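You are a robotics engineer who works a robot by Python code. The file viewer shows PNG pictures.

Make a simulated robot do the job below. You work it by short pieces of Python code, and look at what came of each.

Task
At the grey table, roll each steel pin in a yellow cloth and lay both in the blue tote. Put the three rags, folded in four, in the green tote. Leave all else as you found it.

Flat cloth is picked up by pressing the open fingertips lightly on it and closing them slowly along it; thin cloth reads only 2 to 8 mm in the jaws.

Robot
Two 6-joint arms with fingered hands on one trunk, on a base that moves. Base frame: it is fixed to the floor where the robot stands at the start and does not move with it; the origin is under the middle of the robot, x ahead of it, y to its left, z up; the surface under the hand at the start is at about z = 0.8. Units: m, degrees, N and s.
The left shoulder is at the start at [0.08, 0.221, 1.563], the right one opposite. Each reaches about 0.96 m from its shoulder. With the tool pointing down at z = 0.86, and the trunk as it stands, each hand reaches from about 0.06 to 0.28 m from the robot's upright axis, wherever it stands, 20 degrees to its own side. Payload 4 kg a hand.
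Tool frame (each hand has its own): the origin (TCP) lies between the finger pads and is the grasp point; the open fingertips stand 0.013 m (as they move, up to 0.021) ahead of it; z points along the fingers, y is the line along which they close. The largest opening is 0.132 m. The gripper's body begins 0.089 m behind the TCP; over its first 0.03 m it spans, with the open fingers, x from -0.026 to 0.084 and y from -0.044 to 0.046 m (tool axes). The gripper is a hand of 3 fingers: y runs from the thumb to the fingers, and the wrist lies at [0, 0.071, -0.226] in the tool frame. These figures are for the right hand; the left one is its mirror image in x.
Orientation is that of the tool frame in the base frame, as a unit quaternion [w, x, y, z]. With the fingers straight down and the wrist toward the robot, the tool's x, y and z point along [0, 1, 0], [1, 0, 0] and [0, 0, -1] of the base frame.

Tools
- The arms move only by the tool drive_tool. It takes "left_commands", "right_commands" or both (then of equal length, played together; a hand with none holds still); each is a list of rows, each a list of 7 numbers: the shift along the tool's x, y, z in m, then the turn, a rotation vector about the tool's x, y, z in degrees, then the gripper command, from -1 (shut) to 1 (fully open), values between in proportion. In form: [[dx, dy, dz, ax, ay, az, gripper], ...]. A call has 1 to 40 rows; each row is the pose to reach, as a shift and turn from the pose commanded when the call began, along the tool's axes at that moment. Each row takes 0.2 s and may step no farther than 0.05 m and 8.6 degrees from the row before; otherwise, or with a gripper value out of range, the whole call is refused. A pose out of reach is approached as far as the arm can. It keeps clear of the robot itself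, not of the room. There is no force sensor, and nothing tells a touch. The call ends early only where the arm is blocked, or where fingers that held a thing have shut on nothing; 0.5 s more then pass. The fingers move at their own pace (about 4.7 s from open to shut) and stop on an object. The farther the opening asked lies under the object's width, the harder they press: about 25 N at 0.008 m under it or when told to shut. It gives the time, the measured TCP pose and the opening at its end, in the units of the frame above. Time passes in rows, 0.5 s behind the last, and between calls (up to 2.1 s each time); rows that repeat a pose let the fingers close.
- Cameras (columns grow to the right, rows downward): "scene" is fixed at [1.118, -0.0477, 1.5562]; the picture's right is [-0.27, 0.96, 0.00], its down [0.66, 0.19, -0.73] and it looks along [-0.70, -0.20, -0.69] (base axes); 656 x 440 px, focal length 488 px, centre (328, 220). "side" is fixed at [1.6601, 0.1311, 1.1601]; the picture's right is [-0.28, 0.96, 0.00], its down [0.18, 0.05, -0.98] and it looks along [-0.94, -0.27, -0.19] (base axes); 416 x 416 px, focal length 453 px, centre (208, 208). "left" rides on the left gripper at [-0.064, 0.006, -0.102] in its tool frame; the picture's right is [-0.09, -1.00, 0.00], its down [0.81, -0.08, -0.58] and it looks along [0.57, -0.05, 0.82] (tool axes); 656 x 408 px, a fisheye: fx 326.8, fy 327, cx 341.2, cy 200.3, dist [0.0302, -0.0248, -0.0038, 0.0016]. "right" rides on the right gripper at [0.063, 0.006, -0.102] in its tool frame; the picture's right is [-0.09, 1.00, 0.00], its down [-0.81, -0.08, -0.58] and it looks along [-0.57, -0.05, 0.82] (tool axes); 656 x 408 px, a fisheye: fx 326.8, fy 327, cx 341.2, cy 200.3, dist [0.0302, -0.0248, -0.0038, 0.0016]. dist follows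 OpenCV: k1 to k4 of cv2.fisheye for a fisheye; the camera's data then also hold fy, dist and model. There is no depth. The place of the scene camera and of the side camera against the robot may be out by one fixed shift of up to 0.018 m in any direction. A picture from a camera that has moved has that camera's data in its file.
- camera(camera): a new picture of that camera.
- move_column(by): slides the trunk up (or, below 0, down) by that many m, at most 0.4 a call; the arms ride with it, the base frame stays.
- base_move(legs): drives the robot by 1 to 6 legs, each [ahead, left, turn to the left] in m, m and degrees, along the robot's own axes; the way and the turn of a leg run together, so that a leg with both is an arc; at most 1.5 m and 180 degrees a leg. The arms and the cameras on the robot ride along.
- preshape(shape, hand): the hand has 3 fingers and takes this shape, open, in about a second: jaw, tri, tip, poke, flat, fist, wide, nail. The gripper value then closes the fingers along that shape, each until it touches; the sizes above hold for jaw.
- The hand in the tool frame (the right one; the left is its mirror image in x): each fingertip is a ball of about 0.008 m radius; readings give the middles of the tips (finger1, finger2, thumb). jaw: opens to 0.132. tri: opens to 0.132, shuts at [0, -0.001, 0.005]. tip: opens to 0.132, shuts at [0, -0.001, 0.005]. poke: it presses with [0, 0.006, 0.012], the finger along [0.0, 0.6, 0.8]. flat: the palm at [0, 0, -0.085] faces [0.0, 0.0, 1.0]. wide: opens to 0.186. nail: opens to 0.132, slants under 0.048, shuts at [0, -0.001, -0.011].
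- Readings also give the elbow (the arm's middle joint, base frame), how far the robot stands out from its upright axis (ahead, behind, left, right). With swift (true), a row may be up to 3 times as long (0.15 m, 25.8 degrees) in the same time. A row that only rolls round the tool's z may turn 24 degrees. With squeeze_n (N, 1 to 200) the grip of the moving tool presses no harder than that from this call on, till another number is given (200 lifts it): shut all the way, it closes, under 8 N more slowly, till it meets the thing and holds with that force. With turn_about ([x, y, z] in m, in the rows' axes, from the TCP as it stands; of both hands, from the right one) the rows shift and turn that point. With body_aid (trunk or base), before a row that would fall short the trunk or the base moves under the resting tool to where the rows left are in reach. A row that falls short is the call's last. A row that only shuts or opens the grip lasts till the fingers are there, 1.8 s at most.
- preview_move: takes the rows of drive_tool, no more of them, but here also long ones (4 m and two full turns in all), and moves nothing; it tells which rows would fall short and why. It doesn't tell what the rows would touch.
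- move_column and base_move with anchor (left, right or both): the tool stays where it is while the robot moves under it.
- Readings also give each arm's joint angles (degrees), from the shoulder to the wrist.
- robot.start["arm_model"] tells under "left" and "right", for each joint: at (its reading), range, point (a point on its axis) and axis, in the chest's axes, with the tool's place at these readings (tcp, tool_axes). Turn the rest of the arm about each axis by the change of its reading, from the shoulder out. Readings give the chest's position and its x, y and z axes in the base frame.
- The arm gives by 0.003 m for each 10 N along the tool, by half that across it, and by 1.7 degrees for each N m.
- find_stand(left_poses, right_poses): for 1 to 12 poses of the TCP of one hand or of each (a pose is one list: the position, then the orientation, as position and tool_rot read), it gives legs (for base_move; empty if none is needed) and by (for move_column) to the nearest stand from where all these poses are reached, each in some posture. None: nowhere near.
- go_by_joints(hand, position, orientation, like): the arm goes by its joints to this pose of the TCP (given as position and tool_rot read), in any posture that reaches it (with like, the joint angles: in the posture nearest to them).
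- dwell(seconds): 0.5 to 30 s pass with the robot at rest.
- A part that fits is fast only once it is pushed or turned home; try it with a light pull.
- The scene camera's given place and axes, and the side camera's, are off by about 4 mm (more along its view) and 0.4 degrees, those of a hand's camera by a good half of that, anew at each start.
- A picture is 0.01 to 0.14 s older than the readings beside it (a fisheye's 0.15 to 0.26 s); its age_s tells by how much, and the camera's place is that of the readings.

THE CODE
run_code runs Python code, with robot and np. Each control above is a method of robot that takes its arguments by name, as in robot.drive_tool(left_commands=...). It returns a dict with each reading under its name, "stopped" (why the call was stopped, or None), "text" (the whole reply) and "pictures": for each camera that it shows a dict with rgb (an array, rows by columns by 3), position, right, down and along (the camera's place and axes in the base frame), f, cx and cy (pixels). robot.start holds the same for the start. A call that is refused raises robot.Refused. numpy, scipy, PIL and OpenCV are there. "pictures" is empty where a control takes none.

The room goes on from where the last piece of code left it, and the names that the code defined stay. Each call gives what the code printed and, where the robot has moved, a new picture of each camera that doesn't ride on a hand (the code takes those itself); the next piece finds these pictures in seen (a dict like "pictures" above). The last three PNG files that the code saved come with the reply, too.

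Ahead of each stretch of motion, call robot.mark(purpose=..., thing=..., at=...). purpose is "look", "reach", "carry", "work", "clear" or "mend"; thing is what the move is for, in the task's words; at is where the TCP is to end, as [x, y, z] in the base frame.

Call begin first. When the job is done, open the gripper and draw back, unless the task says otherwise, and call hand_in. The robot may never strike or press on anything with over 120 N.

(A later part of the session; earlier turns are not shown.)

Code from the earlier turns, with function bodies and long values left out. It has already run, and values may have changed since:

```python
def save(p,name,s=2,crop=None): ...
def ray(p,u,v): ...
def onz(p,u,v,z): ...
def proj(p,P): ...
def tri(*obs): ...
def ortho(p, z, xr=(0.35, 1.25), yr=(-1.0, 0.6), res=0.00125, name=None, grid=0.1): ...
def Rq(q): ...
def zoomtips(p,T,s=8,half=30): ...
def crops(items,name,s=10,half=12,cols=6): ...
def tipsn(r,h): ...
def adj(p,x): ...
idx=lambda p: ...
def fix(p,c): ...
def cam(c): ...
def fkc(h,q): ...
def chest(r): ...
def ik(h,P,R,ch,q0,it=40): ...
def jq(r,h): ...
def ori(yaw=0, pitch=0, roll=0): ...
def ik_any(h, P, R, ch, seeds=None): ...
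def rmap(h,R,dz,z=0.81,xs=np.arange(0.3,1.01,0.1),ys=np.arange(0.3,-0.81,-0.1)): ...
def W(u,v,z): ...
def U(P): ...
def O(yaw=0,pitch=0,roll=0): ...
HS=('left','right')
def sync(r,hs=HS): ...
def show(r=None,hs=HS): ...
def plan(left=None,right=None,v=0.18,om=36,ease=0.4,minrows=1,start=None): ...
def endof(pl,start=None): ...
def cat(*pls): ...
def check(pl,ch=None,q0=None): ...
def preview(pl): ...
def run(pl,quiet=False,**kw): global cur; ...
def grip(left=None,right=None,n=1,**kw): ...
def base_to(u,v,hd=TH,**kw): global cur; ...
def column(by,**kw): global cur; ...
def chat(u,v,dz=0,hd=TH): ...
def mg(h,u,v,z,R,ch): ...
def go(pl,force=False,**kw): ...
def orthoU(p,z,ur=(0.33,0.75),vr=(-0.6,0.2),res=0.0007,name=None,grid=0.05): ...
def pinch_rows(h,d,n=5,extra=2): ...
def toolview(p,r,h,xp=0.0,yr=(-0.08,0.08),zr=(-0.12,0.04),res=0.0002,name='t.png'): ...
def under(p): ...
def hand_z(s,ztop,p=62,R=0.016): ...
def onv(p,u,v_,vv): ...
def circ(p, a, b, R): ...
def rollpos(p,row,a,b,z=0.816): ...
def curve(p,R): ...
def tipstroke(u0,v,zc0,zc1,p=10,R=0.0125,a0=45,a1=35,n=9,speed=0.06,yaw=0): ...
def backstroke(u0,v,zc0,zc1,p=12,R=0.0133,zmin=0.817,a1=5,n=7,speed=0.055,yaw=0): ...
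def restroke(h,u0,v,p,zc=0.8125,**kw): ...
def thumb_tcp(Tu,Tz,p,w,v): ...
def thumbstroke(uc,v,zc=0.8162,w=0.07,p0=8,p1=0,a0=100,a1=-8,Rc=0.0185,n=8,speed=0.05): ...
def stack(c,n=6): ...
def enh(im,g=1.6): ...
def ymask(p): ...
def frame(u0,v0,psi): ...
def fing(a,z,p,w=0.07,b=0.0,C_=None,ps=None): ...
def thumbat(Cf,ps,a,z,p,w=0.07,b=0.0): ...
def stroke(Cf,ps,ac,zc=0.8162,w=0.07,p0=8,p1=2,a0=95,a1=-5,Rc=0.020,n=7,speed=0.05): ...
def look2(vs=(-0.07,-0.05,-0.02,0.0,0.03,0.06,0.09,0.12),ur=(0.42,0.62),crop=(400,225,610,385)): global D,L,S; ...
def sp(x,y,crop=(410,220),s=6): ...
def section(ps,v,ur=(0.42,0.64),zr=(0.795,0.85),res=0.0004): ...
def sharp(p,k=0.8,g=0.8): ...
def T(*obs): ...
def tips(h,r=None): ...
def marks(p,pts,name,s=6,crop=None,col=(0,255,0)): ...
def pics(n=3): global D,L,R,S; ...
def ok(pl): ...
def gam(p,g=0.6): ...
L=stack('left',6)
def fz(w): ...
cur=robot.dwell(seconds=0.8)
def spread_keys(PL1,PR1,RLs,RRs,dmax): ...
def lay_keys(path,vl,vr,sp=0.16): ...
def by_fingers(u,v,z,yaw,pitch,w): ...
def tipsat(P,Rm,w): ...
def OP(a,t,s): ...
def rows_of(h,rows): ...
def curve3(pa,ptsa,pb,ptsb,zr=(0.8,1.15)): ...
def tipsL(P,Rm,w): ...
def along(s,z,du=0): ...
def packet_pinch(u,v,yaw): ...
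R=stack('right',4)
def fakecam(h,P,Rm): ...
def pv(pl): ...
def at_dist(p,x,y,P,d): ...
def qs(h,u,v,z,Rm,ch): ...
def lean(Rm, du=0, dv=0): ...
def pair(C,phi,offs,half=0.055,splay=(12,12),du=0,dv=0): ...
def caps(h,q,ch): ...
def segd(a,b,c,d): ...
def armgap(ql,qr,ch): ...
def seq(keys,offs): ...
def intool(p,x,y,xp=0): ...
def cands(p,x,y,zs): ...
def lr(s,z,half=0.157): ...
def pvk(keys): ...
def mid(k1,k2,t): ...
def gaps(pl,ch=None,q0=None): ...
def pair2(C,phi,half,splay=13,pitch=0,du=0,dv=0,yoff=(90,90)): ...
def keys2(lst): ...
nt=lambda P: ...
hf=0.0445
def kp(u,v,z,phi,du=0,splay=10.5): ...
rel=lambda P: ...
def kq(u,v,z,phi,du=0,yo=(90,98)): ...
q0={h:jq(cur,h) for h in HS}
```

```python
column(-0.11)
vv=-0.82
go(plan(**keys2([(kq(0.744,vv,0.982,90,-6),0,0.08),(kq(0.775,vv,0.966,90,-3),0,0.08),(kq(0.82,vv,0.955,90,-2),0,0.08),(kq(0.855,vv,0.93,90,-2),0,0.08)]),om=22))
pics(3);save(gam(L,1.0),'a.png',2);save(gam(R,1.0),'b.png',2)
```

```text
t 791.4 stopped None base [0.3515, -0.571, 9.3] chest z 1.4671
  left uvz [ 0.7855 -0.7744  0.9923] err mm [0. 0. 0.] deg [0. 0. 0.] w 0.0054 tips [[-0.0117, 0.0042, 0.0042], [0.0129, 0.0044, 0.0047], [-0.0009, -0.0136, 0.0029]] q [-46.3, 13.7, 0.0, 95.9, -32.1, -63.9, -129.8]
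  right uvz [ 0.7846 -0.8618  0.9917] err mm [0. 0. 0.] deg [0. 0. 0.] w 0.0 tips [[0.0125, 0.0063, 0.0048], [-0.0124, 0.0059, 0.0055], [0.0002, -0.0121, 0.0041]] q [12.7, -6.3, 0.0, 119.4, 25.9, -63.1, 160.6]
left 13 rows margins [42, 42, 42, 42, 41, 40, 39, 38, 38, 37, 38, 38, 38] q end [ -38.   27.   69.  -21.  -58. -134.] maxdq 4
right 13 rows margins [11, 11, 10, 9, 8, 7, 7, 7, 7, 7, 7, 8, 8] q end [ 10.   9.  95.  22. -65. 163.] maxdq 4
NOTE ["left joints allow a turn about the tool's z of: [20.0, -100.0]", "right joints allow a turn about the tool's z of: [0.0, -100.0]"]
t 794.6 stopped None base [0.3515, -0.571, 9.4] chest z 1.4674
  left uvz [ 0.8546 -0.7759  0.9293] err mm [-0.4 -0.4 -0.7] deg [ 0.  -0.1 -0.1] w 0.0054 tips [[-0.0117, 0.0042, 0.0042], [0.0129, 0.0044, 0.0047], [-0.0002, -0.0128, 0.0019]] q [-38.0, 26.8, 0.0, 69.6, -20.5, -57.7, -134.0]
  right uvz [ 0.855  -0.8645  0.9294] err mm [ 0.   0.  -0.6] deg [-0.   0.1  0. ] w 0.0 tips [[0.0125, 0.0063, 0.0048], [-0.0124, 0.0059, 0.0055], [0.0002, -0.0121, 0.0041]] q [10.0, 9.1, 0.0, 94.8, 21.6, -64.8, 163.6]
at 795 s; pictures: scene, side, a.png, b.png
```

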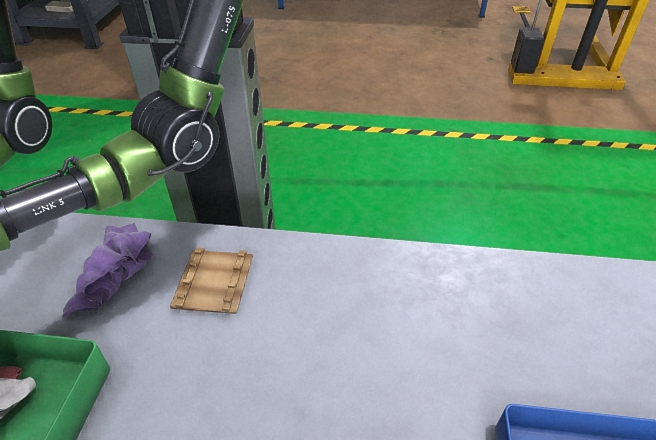

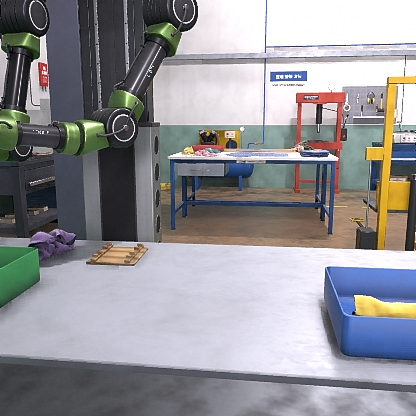

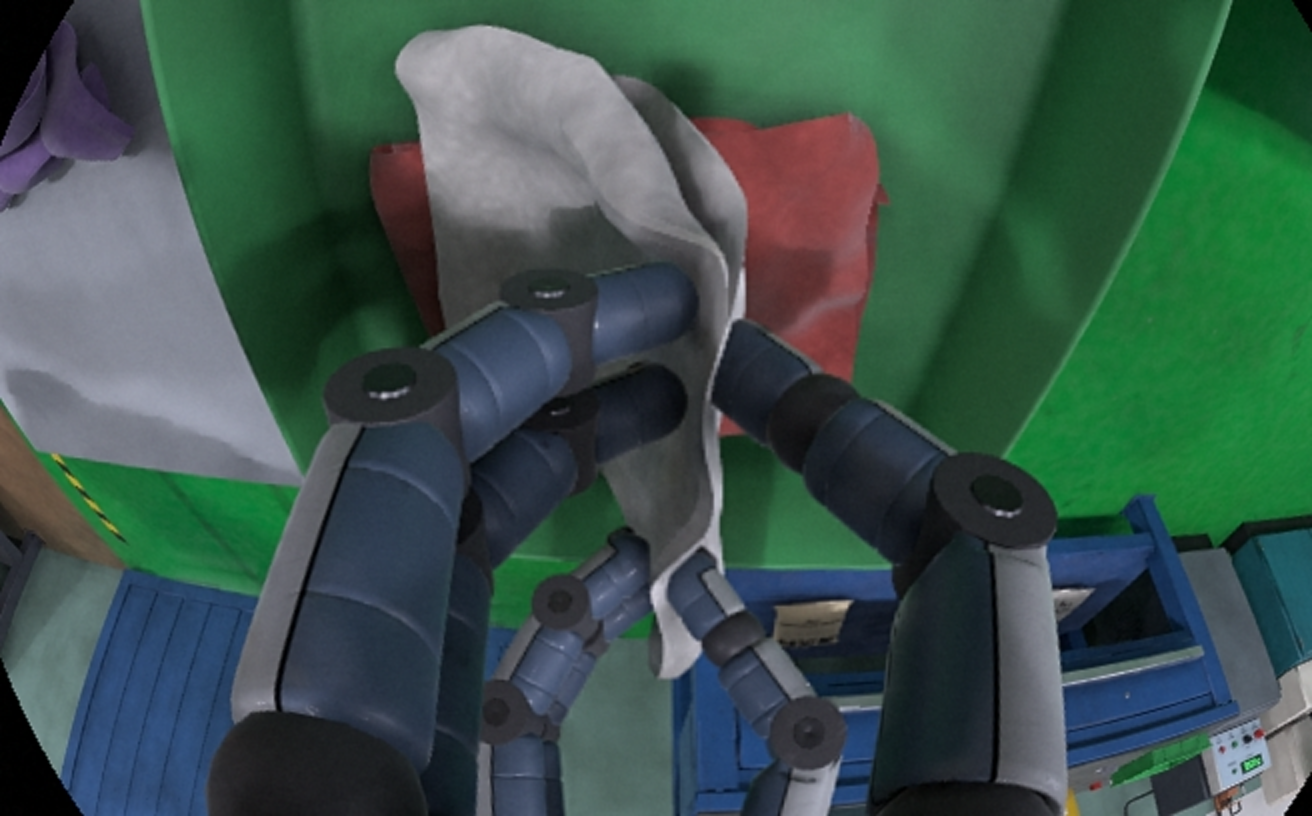

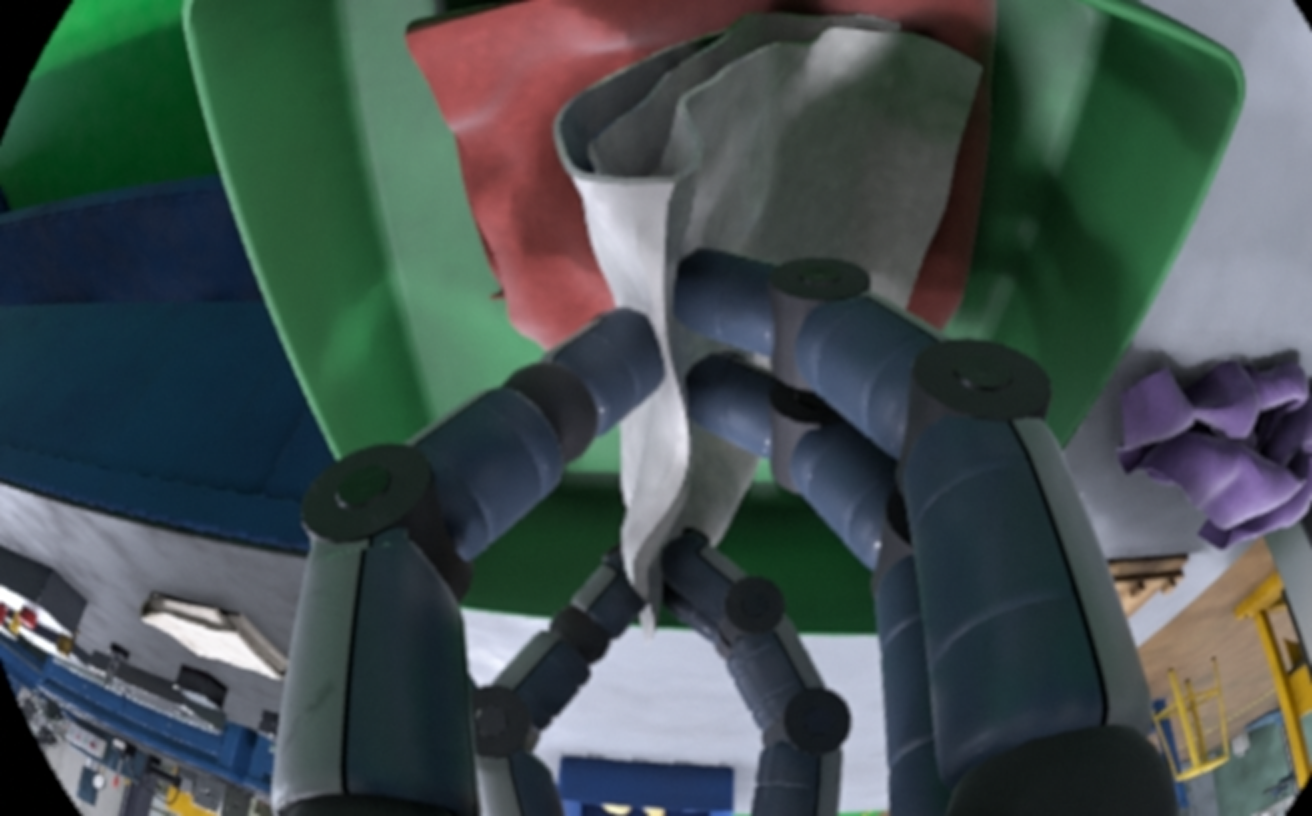

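```python
print(U(onz(R,490,33,0.822)).round(3),U(onz(L,199,32,0.83)).round(3))
go(plan(**keys2([(kq(0.884,vv,0.89,90,-2),0,0.07),(kq(0.902,vv,0.843,90,-3),0,0.07)]),om=22))
pics(3);save(gam(L,1.0),'a.png',2);save(gam(R,1.0),'b.png',2)
```

```text
[ 0.77  -0.9    0.822] [ 0.771 -0.75   0.83 ]
left 10 rows margins [38, 38, 39, 40, 40, 42, 41, 36, 31, 29] q end [ -35.   40.   32.  -30.  -34. -122.] maxdq 6
right 10 rows margins [8, 9, 9, 10, 11, 12, 13, 15, 16, 16] q end [  9.  16.  70.  26. -48. 155.] maxdq 3
NOTE ["left joints allow a turn about the tool's z of: [20.0, -10.0]", "right joints allow a turn about the tool's z of: [10.0, -100.0]"]
t 797.0 stopped None base [0.3515, -0.571, 9.4] chest z 1.4674
  left uvz [ 0.9021 -0.7759  0.8422] err mm [ 0.1 -0.4 -0.8] deg [0.2 0.4 0.1] w 0.0054 tips [[-0.0117, 0.0042, 0.0042], [0.0129, 0.0044, 0.0047], [-0.0002, -0.0128, 0.0019]] q [-35.4, 40.1, 0.0, 31.7, -29.6, -34.1, -122.2]
  right uvz [ 0.9021 -0.8646  0.842 ] err mm [ 0.1 -0.1 -1. ] deg [0.  0.2 0. ] w 0.0 tips [[0.0125, 0.0063, 0.0048], [-0.0124, 0.0059, 0.0055], [0.0002, -0.0121, 0.0041]] q [9.2, 16.3, 0.0, 70.3, 26.4, -47.8, 155.6]
at 797 s; pictures: scene, side, a.png, b.png
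```

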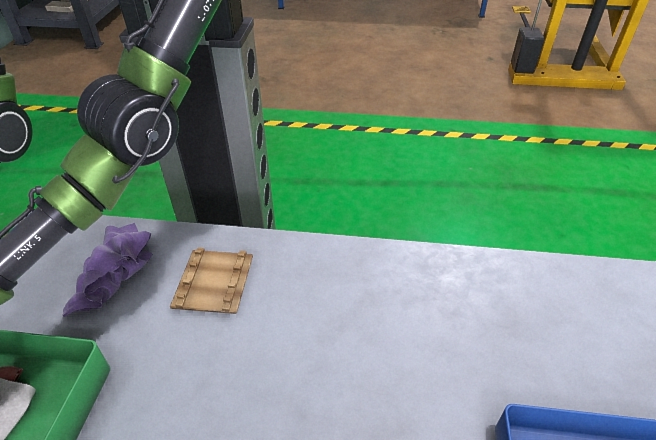

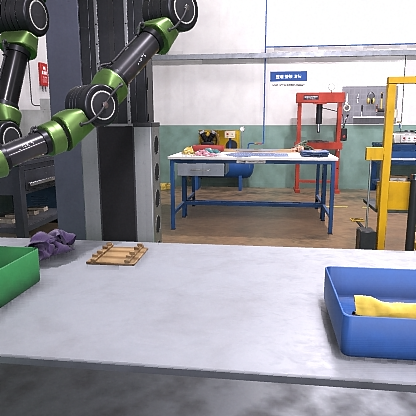

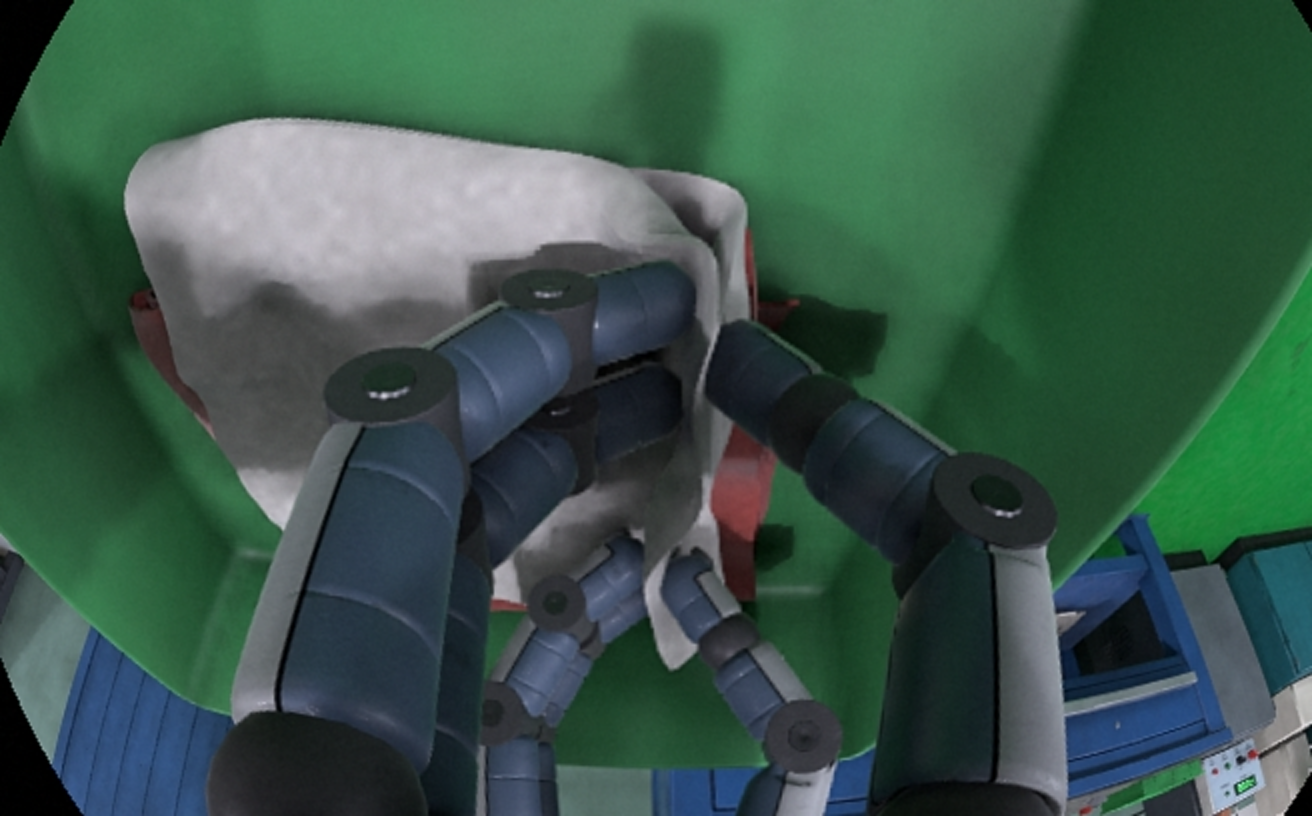

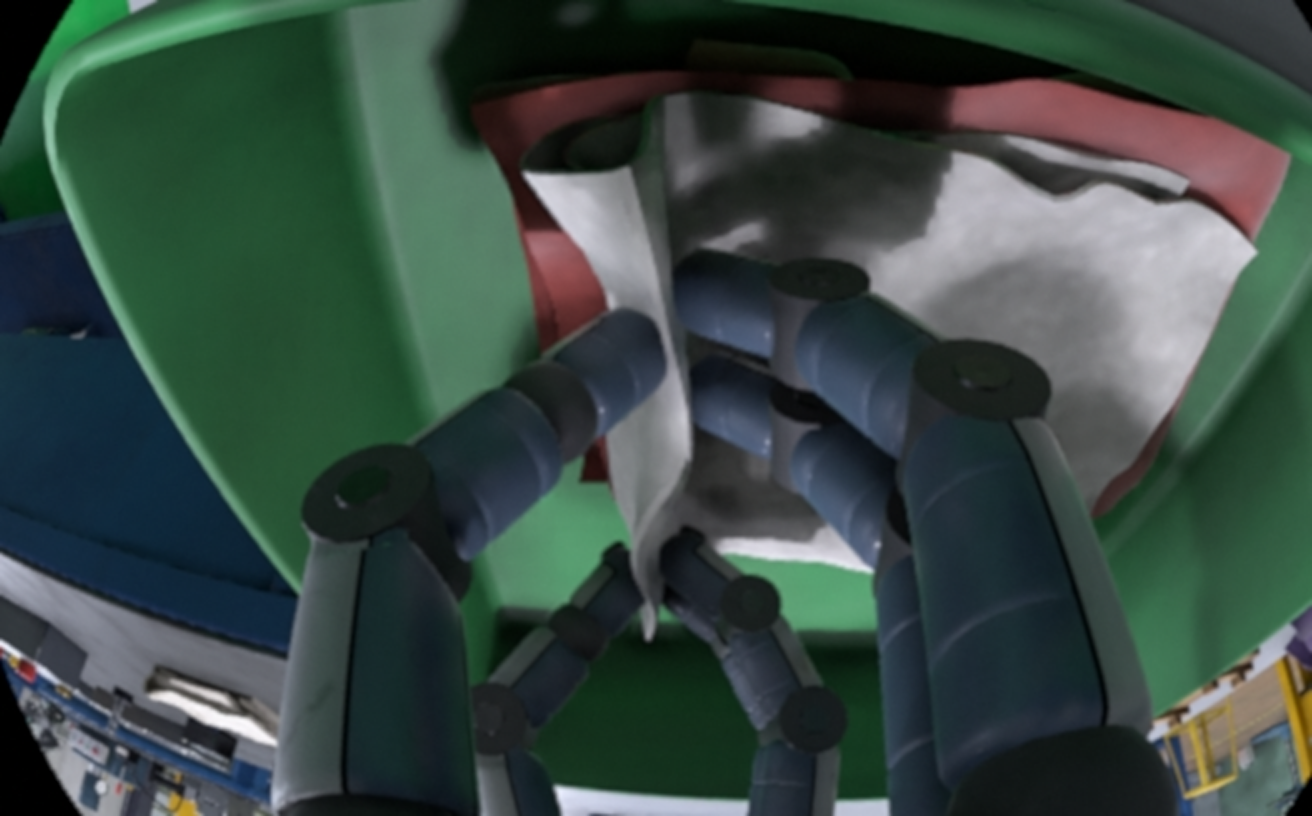

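```python
robot.mark(purpose='clear',thing='white rag in the green tote',at=list(map(float,W(0.90,-0.865,0.93))))
go(plan(**keys2([(kq(0.915,vv,0.846,90,-4),0.024,0.016),(kq(0.936,vv,0.864,90,-7),0.024,0.04),(kq(0.925,vv,0.895,90,-8),0.024,0.08),(kq(0.87,vv,0.95,90,-8),0.03,0.12)]),om=22,ease=0.3))
pics(4);save(gam(L,1.0),'a.png',2);save(gam(R,1.0),'b.png',2);orthoU(dict(L,rgb=gam(L,1.0)),0.825,(0.70,1.0),(-0.96,-0.62),0.0004,'c.png',0.025)
```

```text
left 15 rows margins [29, 29, 27, 26, 24, 22, 20, 21, 27, 37, 44, 42, 40, 39, 39] q end [ -39.   26.   73.  -25.  -56. -133.] maxdq 10
right 15 rows margins [16, 16, 16, 17, 17, 17, 17, 18, 17, 16, 14, 13, 11, 10, 10] q end [ 10.   8.  98.  24. -61. 162.] maxdq 6
NOTE ["left joints allow a turn about the tool's z of: [20.0, -130.0]", "right joints allow a turn about the tool's z of: [0.0, -100.0]"]
t 801.3 stopped None base [0.3515, -0.571, 9.3] chest z 1.4674
  left uvz [ 0.8693 -0.7739  0.9497] err mm [-0.7  1.6 -0.3] deg [ 0.2 -0.1  0.1] w 0.0295 tips [[-0.0116, 0.023, 0.0047], [0.012, 0.0229, 0.0054], [0.0002, -0.024, 0.0034]] q [-38.4, 25.6, 0.0, 73.3, -25.1, -55.8, -132.6]
  right uvz [ 0.8694 -0.8631  0.9497] err mm [-0.6  1.4 -0.3] deg [-0.1  0.2  0. ] w 0.0295 tips [[0.0118, 0.0234, 0.005], [-0.0125, 0.0224, 0.0062], [0.0001, -0.0238, 0.0044]] q [10.0, 8.2, 0.0, 97.8, 23.3, -61.3, 162.2]
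at 801 s; pictures: scene, side, a.png, b.png, c.png
```

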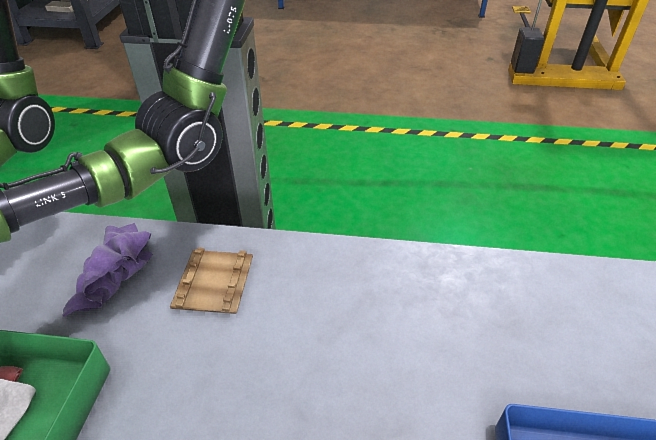

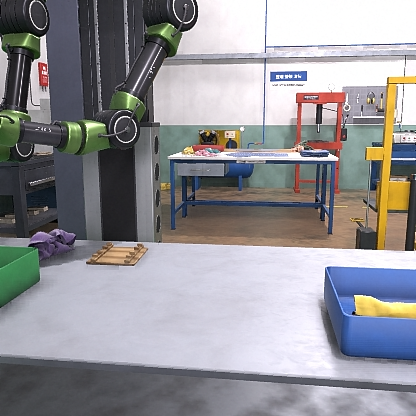

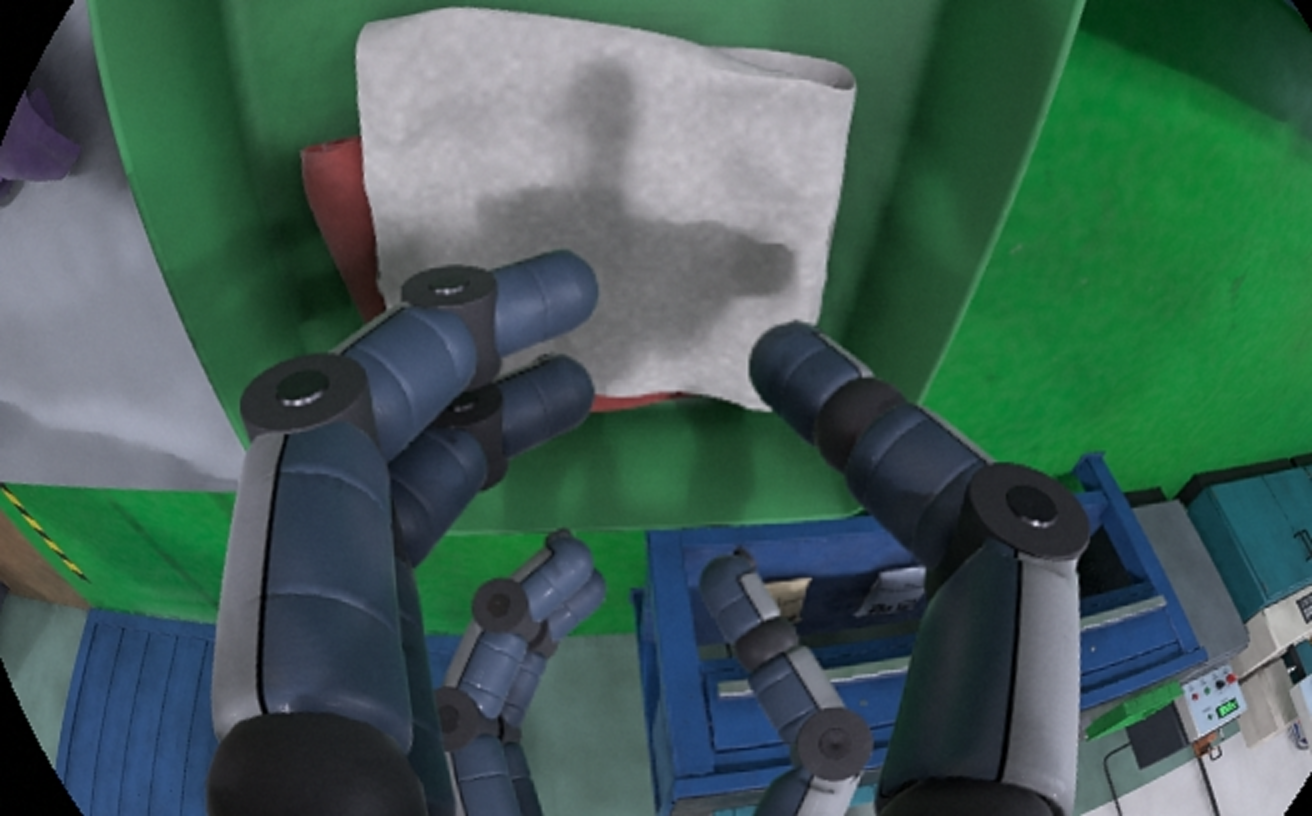

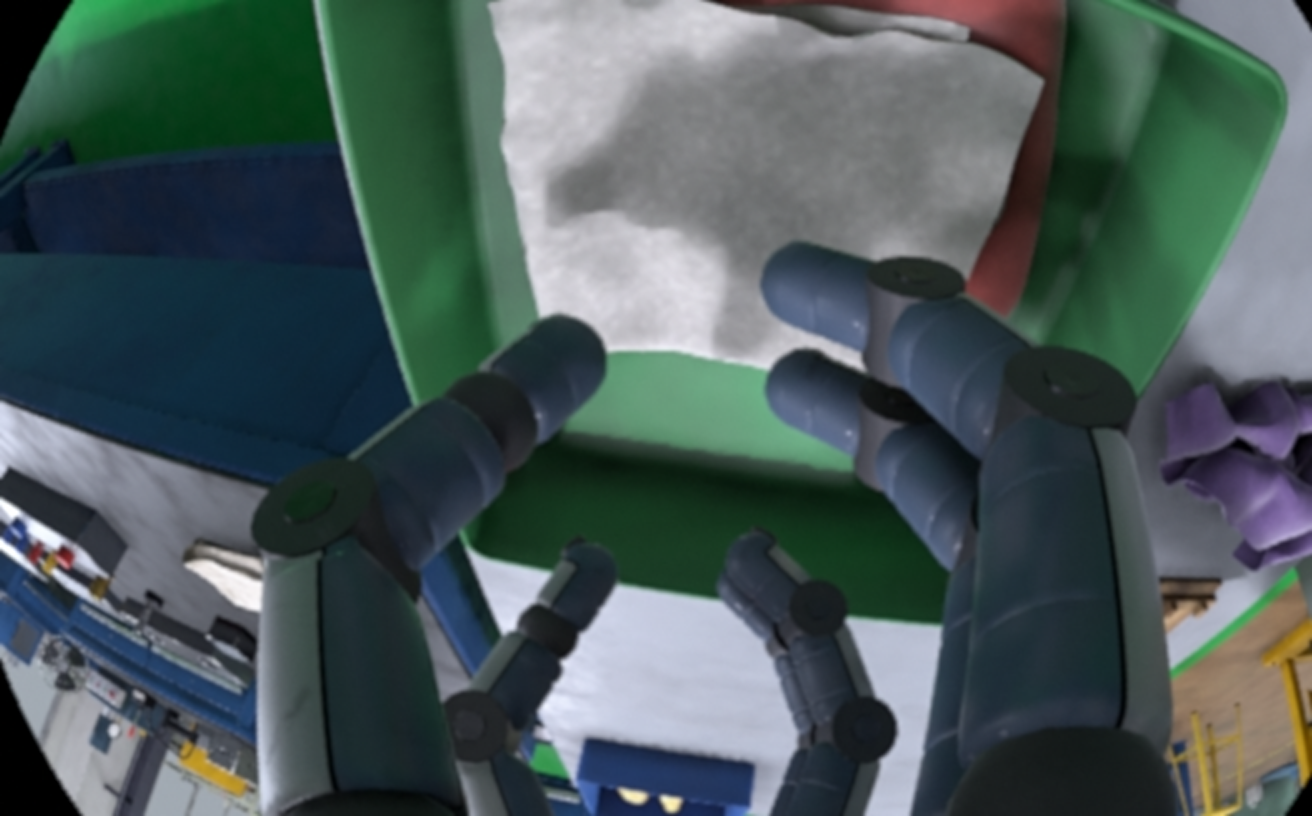

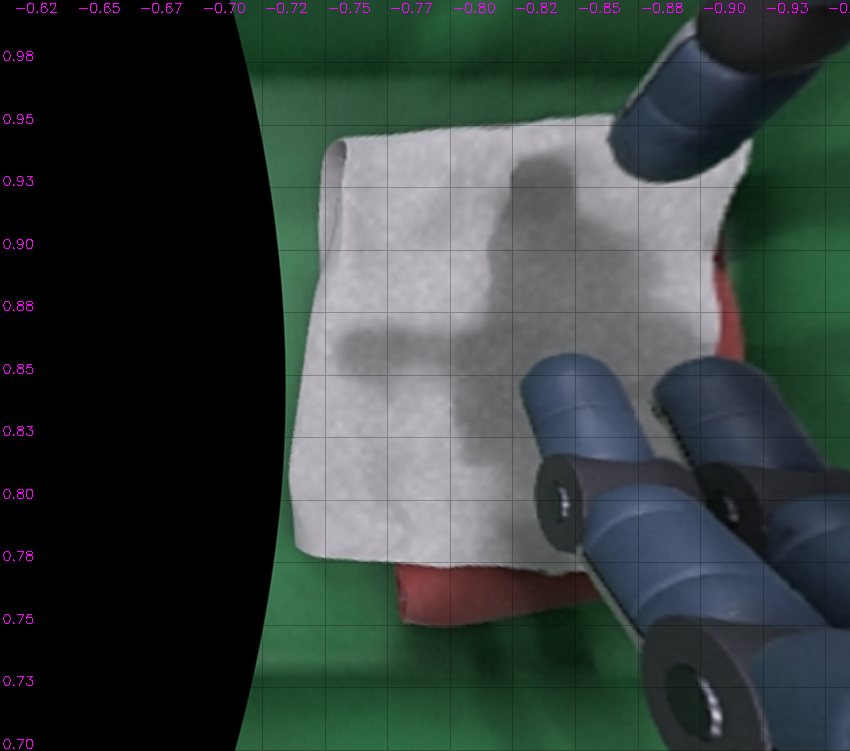

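```python
S=stack('scene',10);D=stack('side',8)
save(gam(S,0.8),'a.png',10,(50,212,165,328));save(gam(D,0.8),'b.png',16,(15,218,90,268));save(gam(R,0.6),'c.png',8,(560,170,656,300))
```

```text
at 801 s; pictures: a.png, b.png, c.png
```

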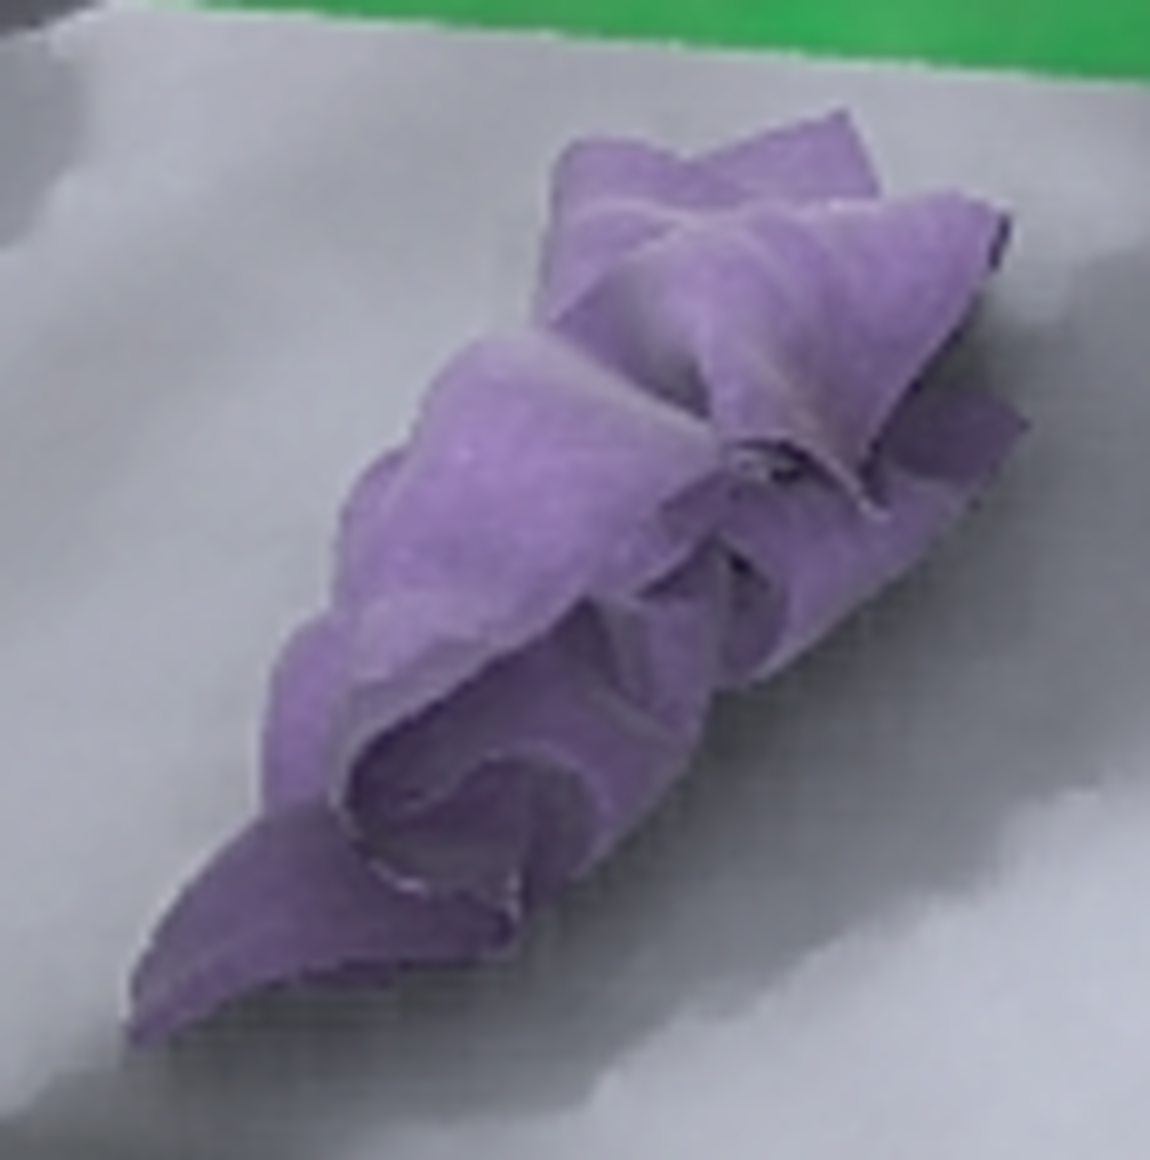

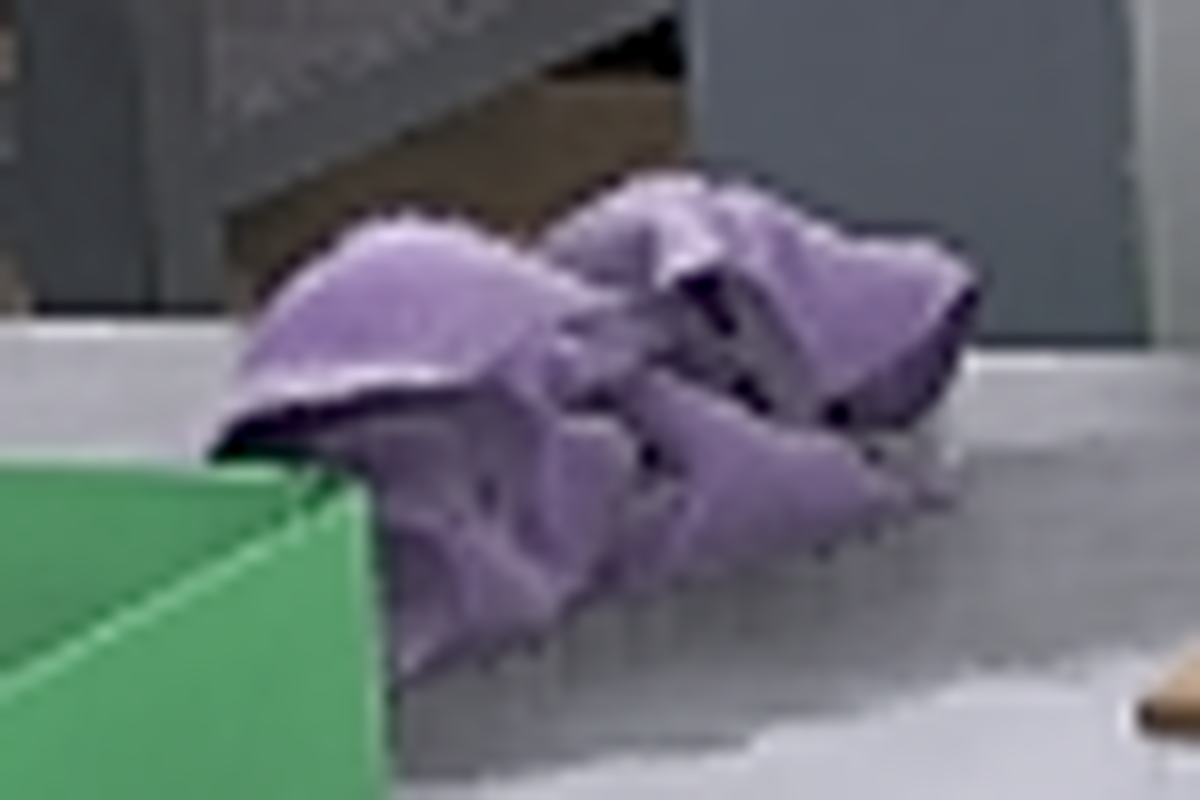

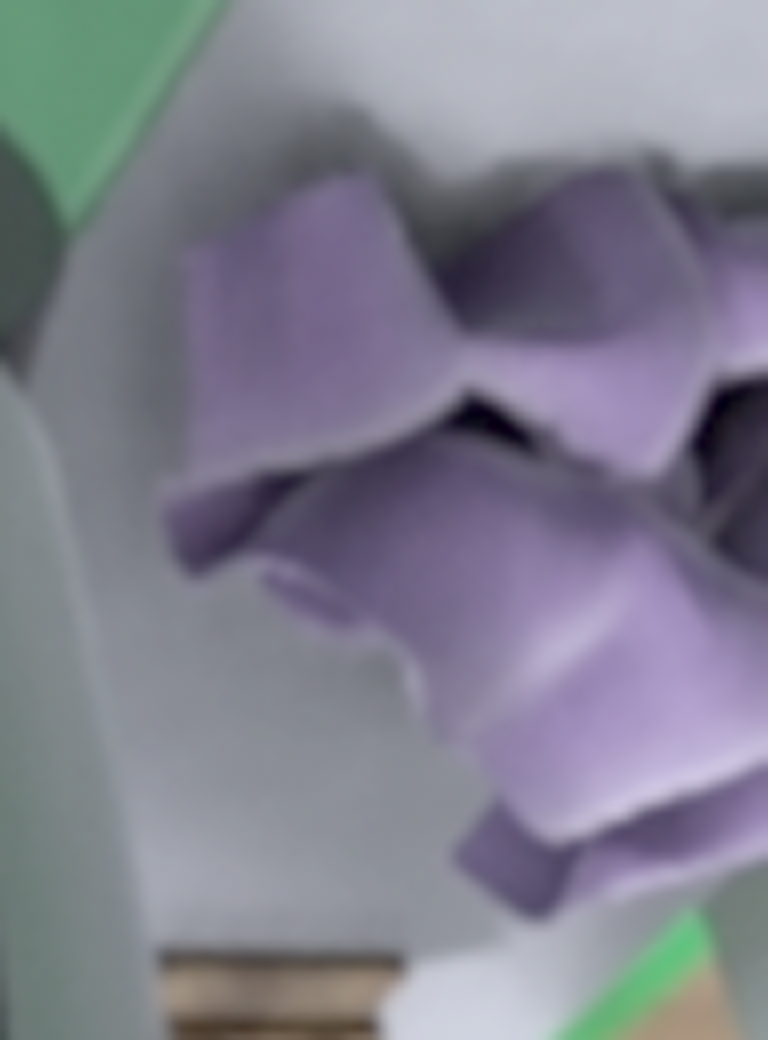

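```python
c1=T((S,62.8,316),(R,583.1,201.9))
print('edge a');curve3(S,[(68,313.5),(75,310.5),(85,308.5),(98,307.5)],R,[(583.1,201.9),(584,215),(584,228),(580.6,231),(584,242)],(0.79,0.87))
print('edge b');curve3(S,[(63,309),(67,301),(72,296),(77,293)],R,[(583.1,201.9),(592,197),(600,193),(606,192),(612,204),(618,212)],(0.79,0.87))
T((S,153,254.5),(R,617,277))
chU=chat(0.257,-0.618,0.015)
for z in (1.27,1.33):
    for P in ((0.66,-0.74),(0.72,-0.70),(0.755,-0.705)):
        print(z,P,[(o_,(qs('right',*P,z,O(*o_),chU) or [None])[0]) for o_ in ((-102,0,18),(-102,0,30),(-120,-10,20),(-135,-15,15),(-150,-20,10))])
```

```text
[ 0.639  -0.764   0.8186] [0.0015 0.0015]
edge a
(68, 313.5) [ 0.636 -0.753  0.826] 0.2
(75, 310.5) [ 0.633 -0.738  0.834] 0.1
(85, 308.5) [ 0.618 -0.731  0.821] 0.0
(98, 307.5) [ 0.605 -0.716  0.809] 0.2
edge b
(63, 309) [ 0.619 -0.777  0.813] 0.2
(67, 301) [ 0.606 -0.773  0.821] 0.3
(72, 296) [ 0.596 -0.767  0.824] 0.2
(77, 293) [ 0.586 -0.762  0.822] 1.0
[ 0.4849 -0.6487  0.8262] [0.0058 0.0058]
1.27 (0.66, -0.74) [((-102, 0, 18), -3), ((-102, 0, 30), -8), ((-120, -10, 20), -7), ((-135, -15, 15), -8), ((-150, -20, 10), -9)]
1.27 (0.72, -0.7) [((-102, 0, 18), 4), ((-102, 0, 30), 2), ((-120, -10, 20), 2), ((-135, -15, 15), 2), ((-150, -20, 10), 1)]
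1.27 (0.755, -0.705) [((-102, 0, 18), 5), ((-102, 0, 30), 7), ((-120, -10, 20), 8), ((-135, -15, 15), 7), ((-150, -20, 10), 3)]
1.33 (0.66, -0.74) [((-102, 0, 18), -11), ((-102, 0, 30), -12), ((-120, -10, 20), -11), ((-135, -15, 15), -12), ((-150, -20, 10), -13)]
1.33 (0.72, -0.7) [((-102, 0, 18), -5), ((-102, 0, 30), 0), ((-120, -10, 20), 0), ((-135, -15, 15), -1), ((-150, -20, 10), -2)]
1.33 (0.755, -0.705) [((-102, 0, 18), -3), ((-102, 0, 30), 4), ((-120, -10, 20), 5), ((-135, -15, 15), 4), ((-150, -20, 10), 2)]
at 801 s; pictures: none, as the robot has not moved
```

```python
robot.mark(purpose='reach',thing='purple rag, free corner',at=list(map(float,W(0.622,-0.757,0.82))))
column(1.5775-cur['chest position'][2])
base_to(0.257,-0.303)
pl=plan(left=[(W(0.80,-0.33,1.04),O(-120,5,0),0.025),(W(0.73,-0.22,1.01),O(-50,28,-5),0.025),(W(0.68,-0.17,0.99),O(10,28,-28),0.025),(W(0.645,-0.20,0.975),O(64,0,-56),0.025)],
        right=[(W(0.81,-0.61,1.04),lean(O(-168),-6,-8),0.035),(W(0.735,-0.68,1.0),lean(O(-164),-4,-5),0.035),(W(0.67,-0.735,0.95),O(-161,0,0),0.035),(W(0.632,-0.755,0.895),O(-160,4,0),0.035)],v=0.2,om=42)
check(pl);gaps(pl);print(pv({h:pl[h][::2] for h in HS}))
```

```text
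t 803.1 stopped None base [0.3515, -0.571, 9.3] chest z 1.5773
  left uvz [ 0.8692 -0.7739  1.0593] err mm [0. 0. 0.] deg [0. 0. 0.] w 0.0295 tips [[-0.0116, 0.023, 0.0047], [0.012, 0.0229, 0.0054], [0.0002, -0.024, 0.0034]] q [-38.4, 25.6, 0.0, 73.2, -25.1, -55.8, -132.6]
  right uvz [ 0.8696 -0.8636  1.0585] err mm [0. 0. 0.] deg [0. 0. 0.] w 0.0295 tips [[0.0118, 0.0234, 0.005], [-0.0125, 0.0224, 0.0062], [0.0001, -0.0238, 0.0044]] q [10.0, 8.3, 0.0, 97.6, 23.4, -61.2, 162.1]
[ 0.2597 -0.3144  0.    ]
t 806.1 stopped None base [0.3047, -0.271, 8.8] chest z 1.5771
  left uvz [ 0.8657 -0.4685  1.0597] err mm [0. 0. 0.] deg [0. 0. 0.] w 0.0295 tips [[-0.0116, 0.023, 0.0047], [0.012, 0.0229, 0.0054], [0.0002, -0.024, 0.0034]] q [-38.4, 25.6, 0.0, 73.4, -25.1, -55.9, -132.7]
  right uvz [ 0.8661 -0.5582  1.0592] err mm [0. 0. 0.] deg [0. 0. 0.] w 0.0295 tips [[0.0118, 0.0234, 0.005], [-0.0125, 0.0224, 0.0062], [0.0001, -0.0238, 0.0044]] q [10.0, 8.3, 0.0, 97.7, 23.3, -61.3, 162.1]
left 32 rows margins [41, 46, 46, 40, 34, 28, 22, 17, 12, 9, 7, 4, 2, 1, 0, 0, 0, 0, 0, 1, 2, 3, 5, 8, 10, 13, 17, 20, 25, 30, 35, 36] q end [ 12. -29. 103.  67. -78.  12.] maxdq 6
right 32 rows margins [10, 11, 12, 14, 15, 17, 19, 21, 22, 24, 26, 28, 30, 33, 35, 37, 40, 42, 43, 42, 42, 41, 41, 42, 42, 42, 42, 42, 43, 43, 44, 44] q end [ 45.  -5.  89.  34. -71. 107.] maxdq 3
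gaps [44, 53, 65, 77, 90, 104, 120, 138, 162, 193, 224, 255, 287, 295, 302, 307, 311, 312, 312, 312, 312, 312, 312, 311, 309, 306, 304, 301, 300, 301, 303, 304]
ok
at 806 s; pictures: scene, side
```

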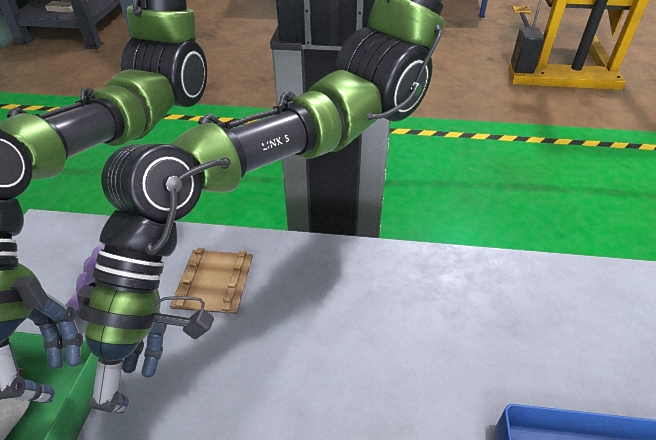

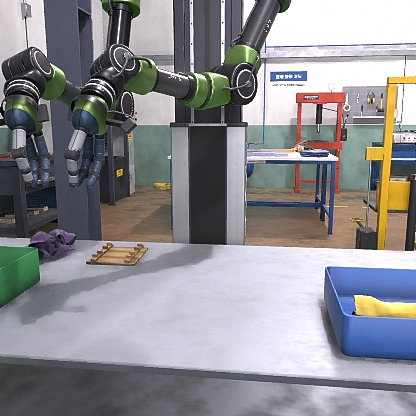

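```python
pl=plan(left=[(W(0.80,-0.36,1.02),O(-138,2,8),0.025),(W(0.745,-0.28,0.98),O(-98,14,14),0.025),(W(0.70,-0.22,0.955),O(-58,26,8),0.025),(W(0.675,-0.19,0.95),O(-20,32,-3),0.025)],
        right=[(W(0.81,-0.61,1.04),lean(O(-168),-6,-8),0.035),(W(0.735,-0.68,1.0),lean(O(-164),-4,-5),0.035),(W(0.67,-0.735,0.95),O(-161,0,0),0.035),(W(0.632,-0.755,0.895),O(-160,4,0),0.035)],v=0.2,om=42)
go(pl)
pics(4);save(gam(R,0.7),'a.png',2)
```

```text
left 22 rows margins [41, 46, 48, 43, 37, 32, 29, 26, 24, 22, 20, 18, 17, 15, 14, 13, 13, 13, 13, 13, 14, 14] q end [ -13.  -14.  106.    1. -101.   -8.] maxdq 7
right 22 rows margins [10, 11, 13, 16, 18, 20, 23, 27, 30, 34, 38, 41, 43, 42, 42, 41, 42, 42, 42, 43, 44, 44] q end [ 45.  -5.  89.  34. -71. 107.] maxdq 4
NOTE ["left joints allow a turn about the tool's z of: [160.0, -180.0]", "right joints allow a turn about the tool's z of: [50.0, -80.0]"]
t 811.1 stopped None base [0.3048, -0.2711, 8.8] chest z 1.5771
  left uvz [ 0.6747 -0.189   0.9496] err mm [-0.3  1.  -0.4] deg [-0.1 -0.1  0.1] w 0.0245 tips [[-0.0116, 0.0198, 0.0047], [0.0121, 0.0202, 0.0047], [0.0001, -0.0214, 0.004]] q [-13.0, -13.6, 0.0, 105.7, 1.4, -100.2, -8.7]
  right uvz [ 0.6323 -0.7545  0.8952] err mm [0.3 0.5 0.2] deg [ 0.  -0.1  0.2] w 0.0353 tips [[0.0122, 0.0255, 0.0054], [-0.0115, 0.0262, 0.0057], [0.0, -0.0264, 0.0038]] q [45.1, -5.3, 0.0, 89.1, 34.6, -70.5, 106.9]
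at 811 s; pictures: scene, side, a.png
```

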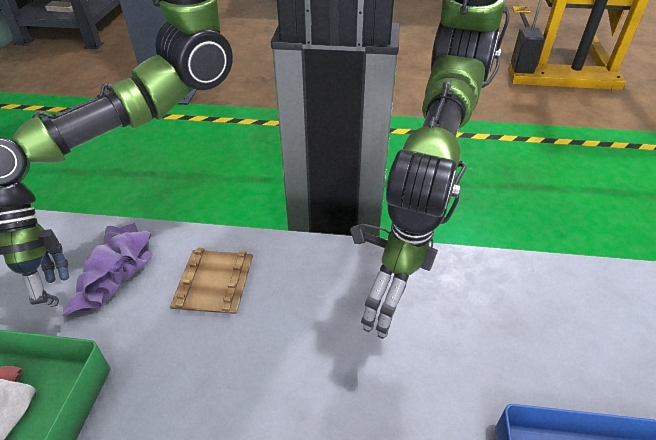

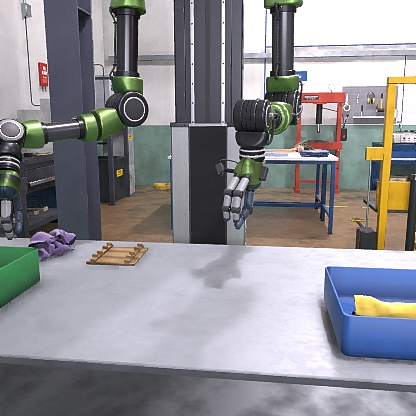

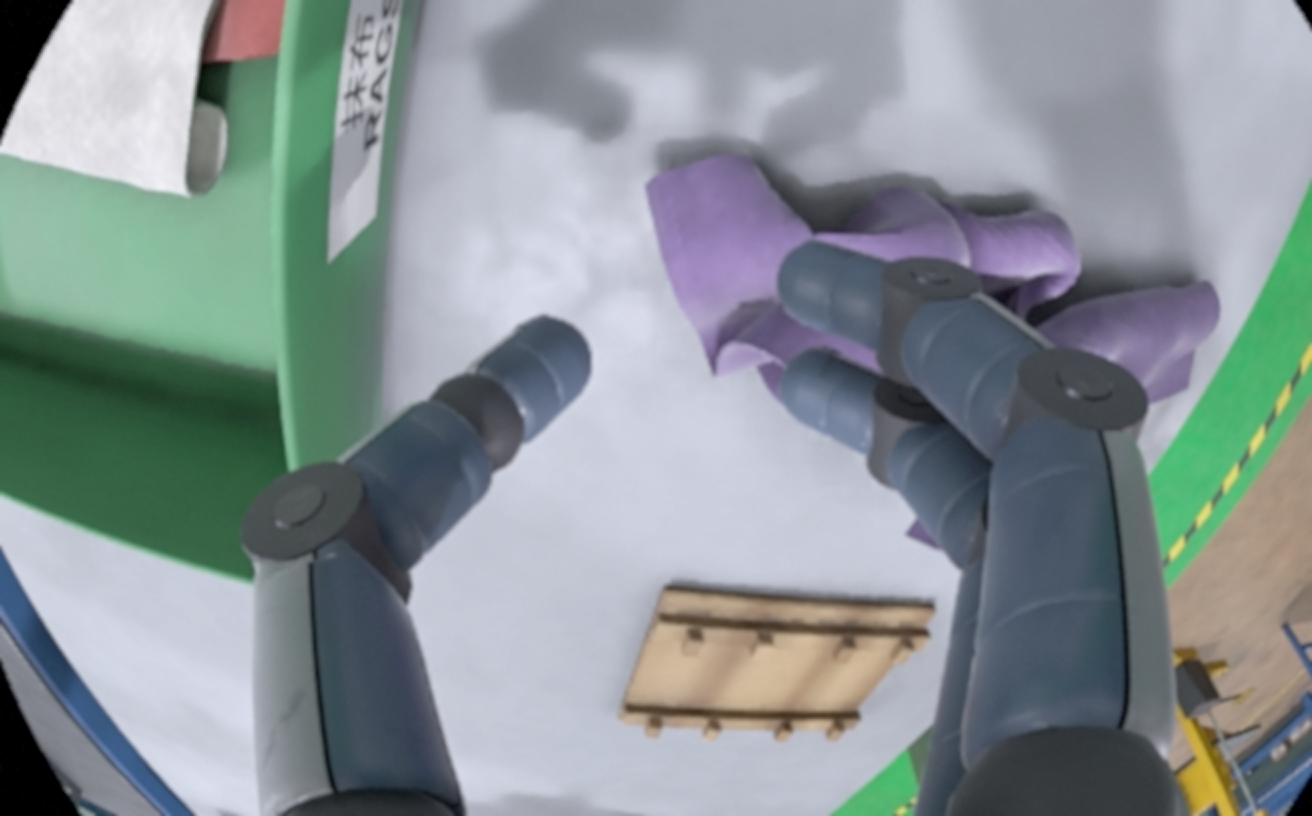

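```python
c1=T((S,62.8,316),(R,323.5,93))
print('edge a');curve3(S,[(68,313.5),(75,310.5),(85,308.5),(98,307.5)],R,[(323.5,93),(327,115),(335,140),(348,165),(357,186)],(0.79,0.87))
print('edge b');curve3(S,[(63,309),(67,301),(72,296),(77,293)],R,[(323.5,93),(335,86),(355,79),(375,80),(390,100),(405,116)],(0.79,0.87))
orthoU(dict(R,rgb=gam(R,0.8)),0.822,(0.54,0.68),(-0.82,-0.68),0.0002,'a.png',0.01)
```

```text
[ 0.6392 -0.7645  0.8196] [0.0012 0.0012]
edge a
(68, 313.5) [ 0.635 -0.754  0.825] 0.4
(75, 310.5) [ 0.629 -0.743  0.827] 0.1
(85, 308.5) [ 0.619 -0.73   0.822] 0.4
(98, 307.5) [ 0.608 -0.713  0.813] 0.6
edge b
(63, 309) [ 0.619 -0.777  0.813] 0.3
(67, 301) [ 0.606 -0.773  0.821] 0.5
(72, 296) [ 0.596 -0.767  0.824] 0.2
(77, 293) [ 0.586 -0.762  0.822] 8.8
at 811 s; pictures: a.png
```

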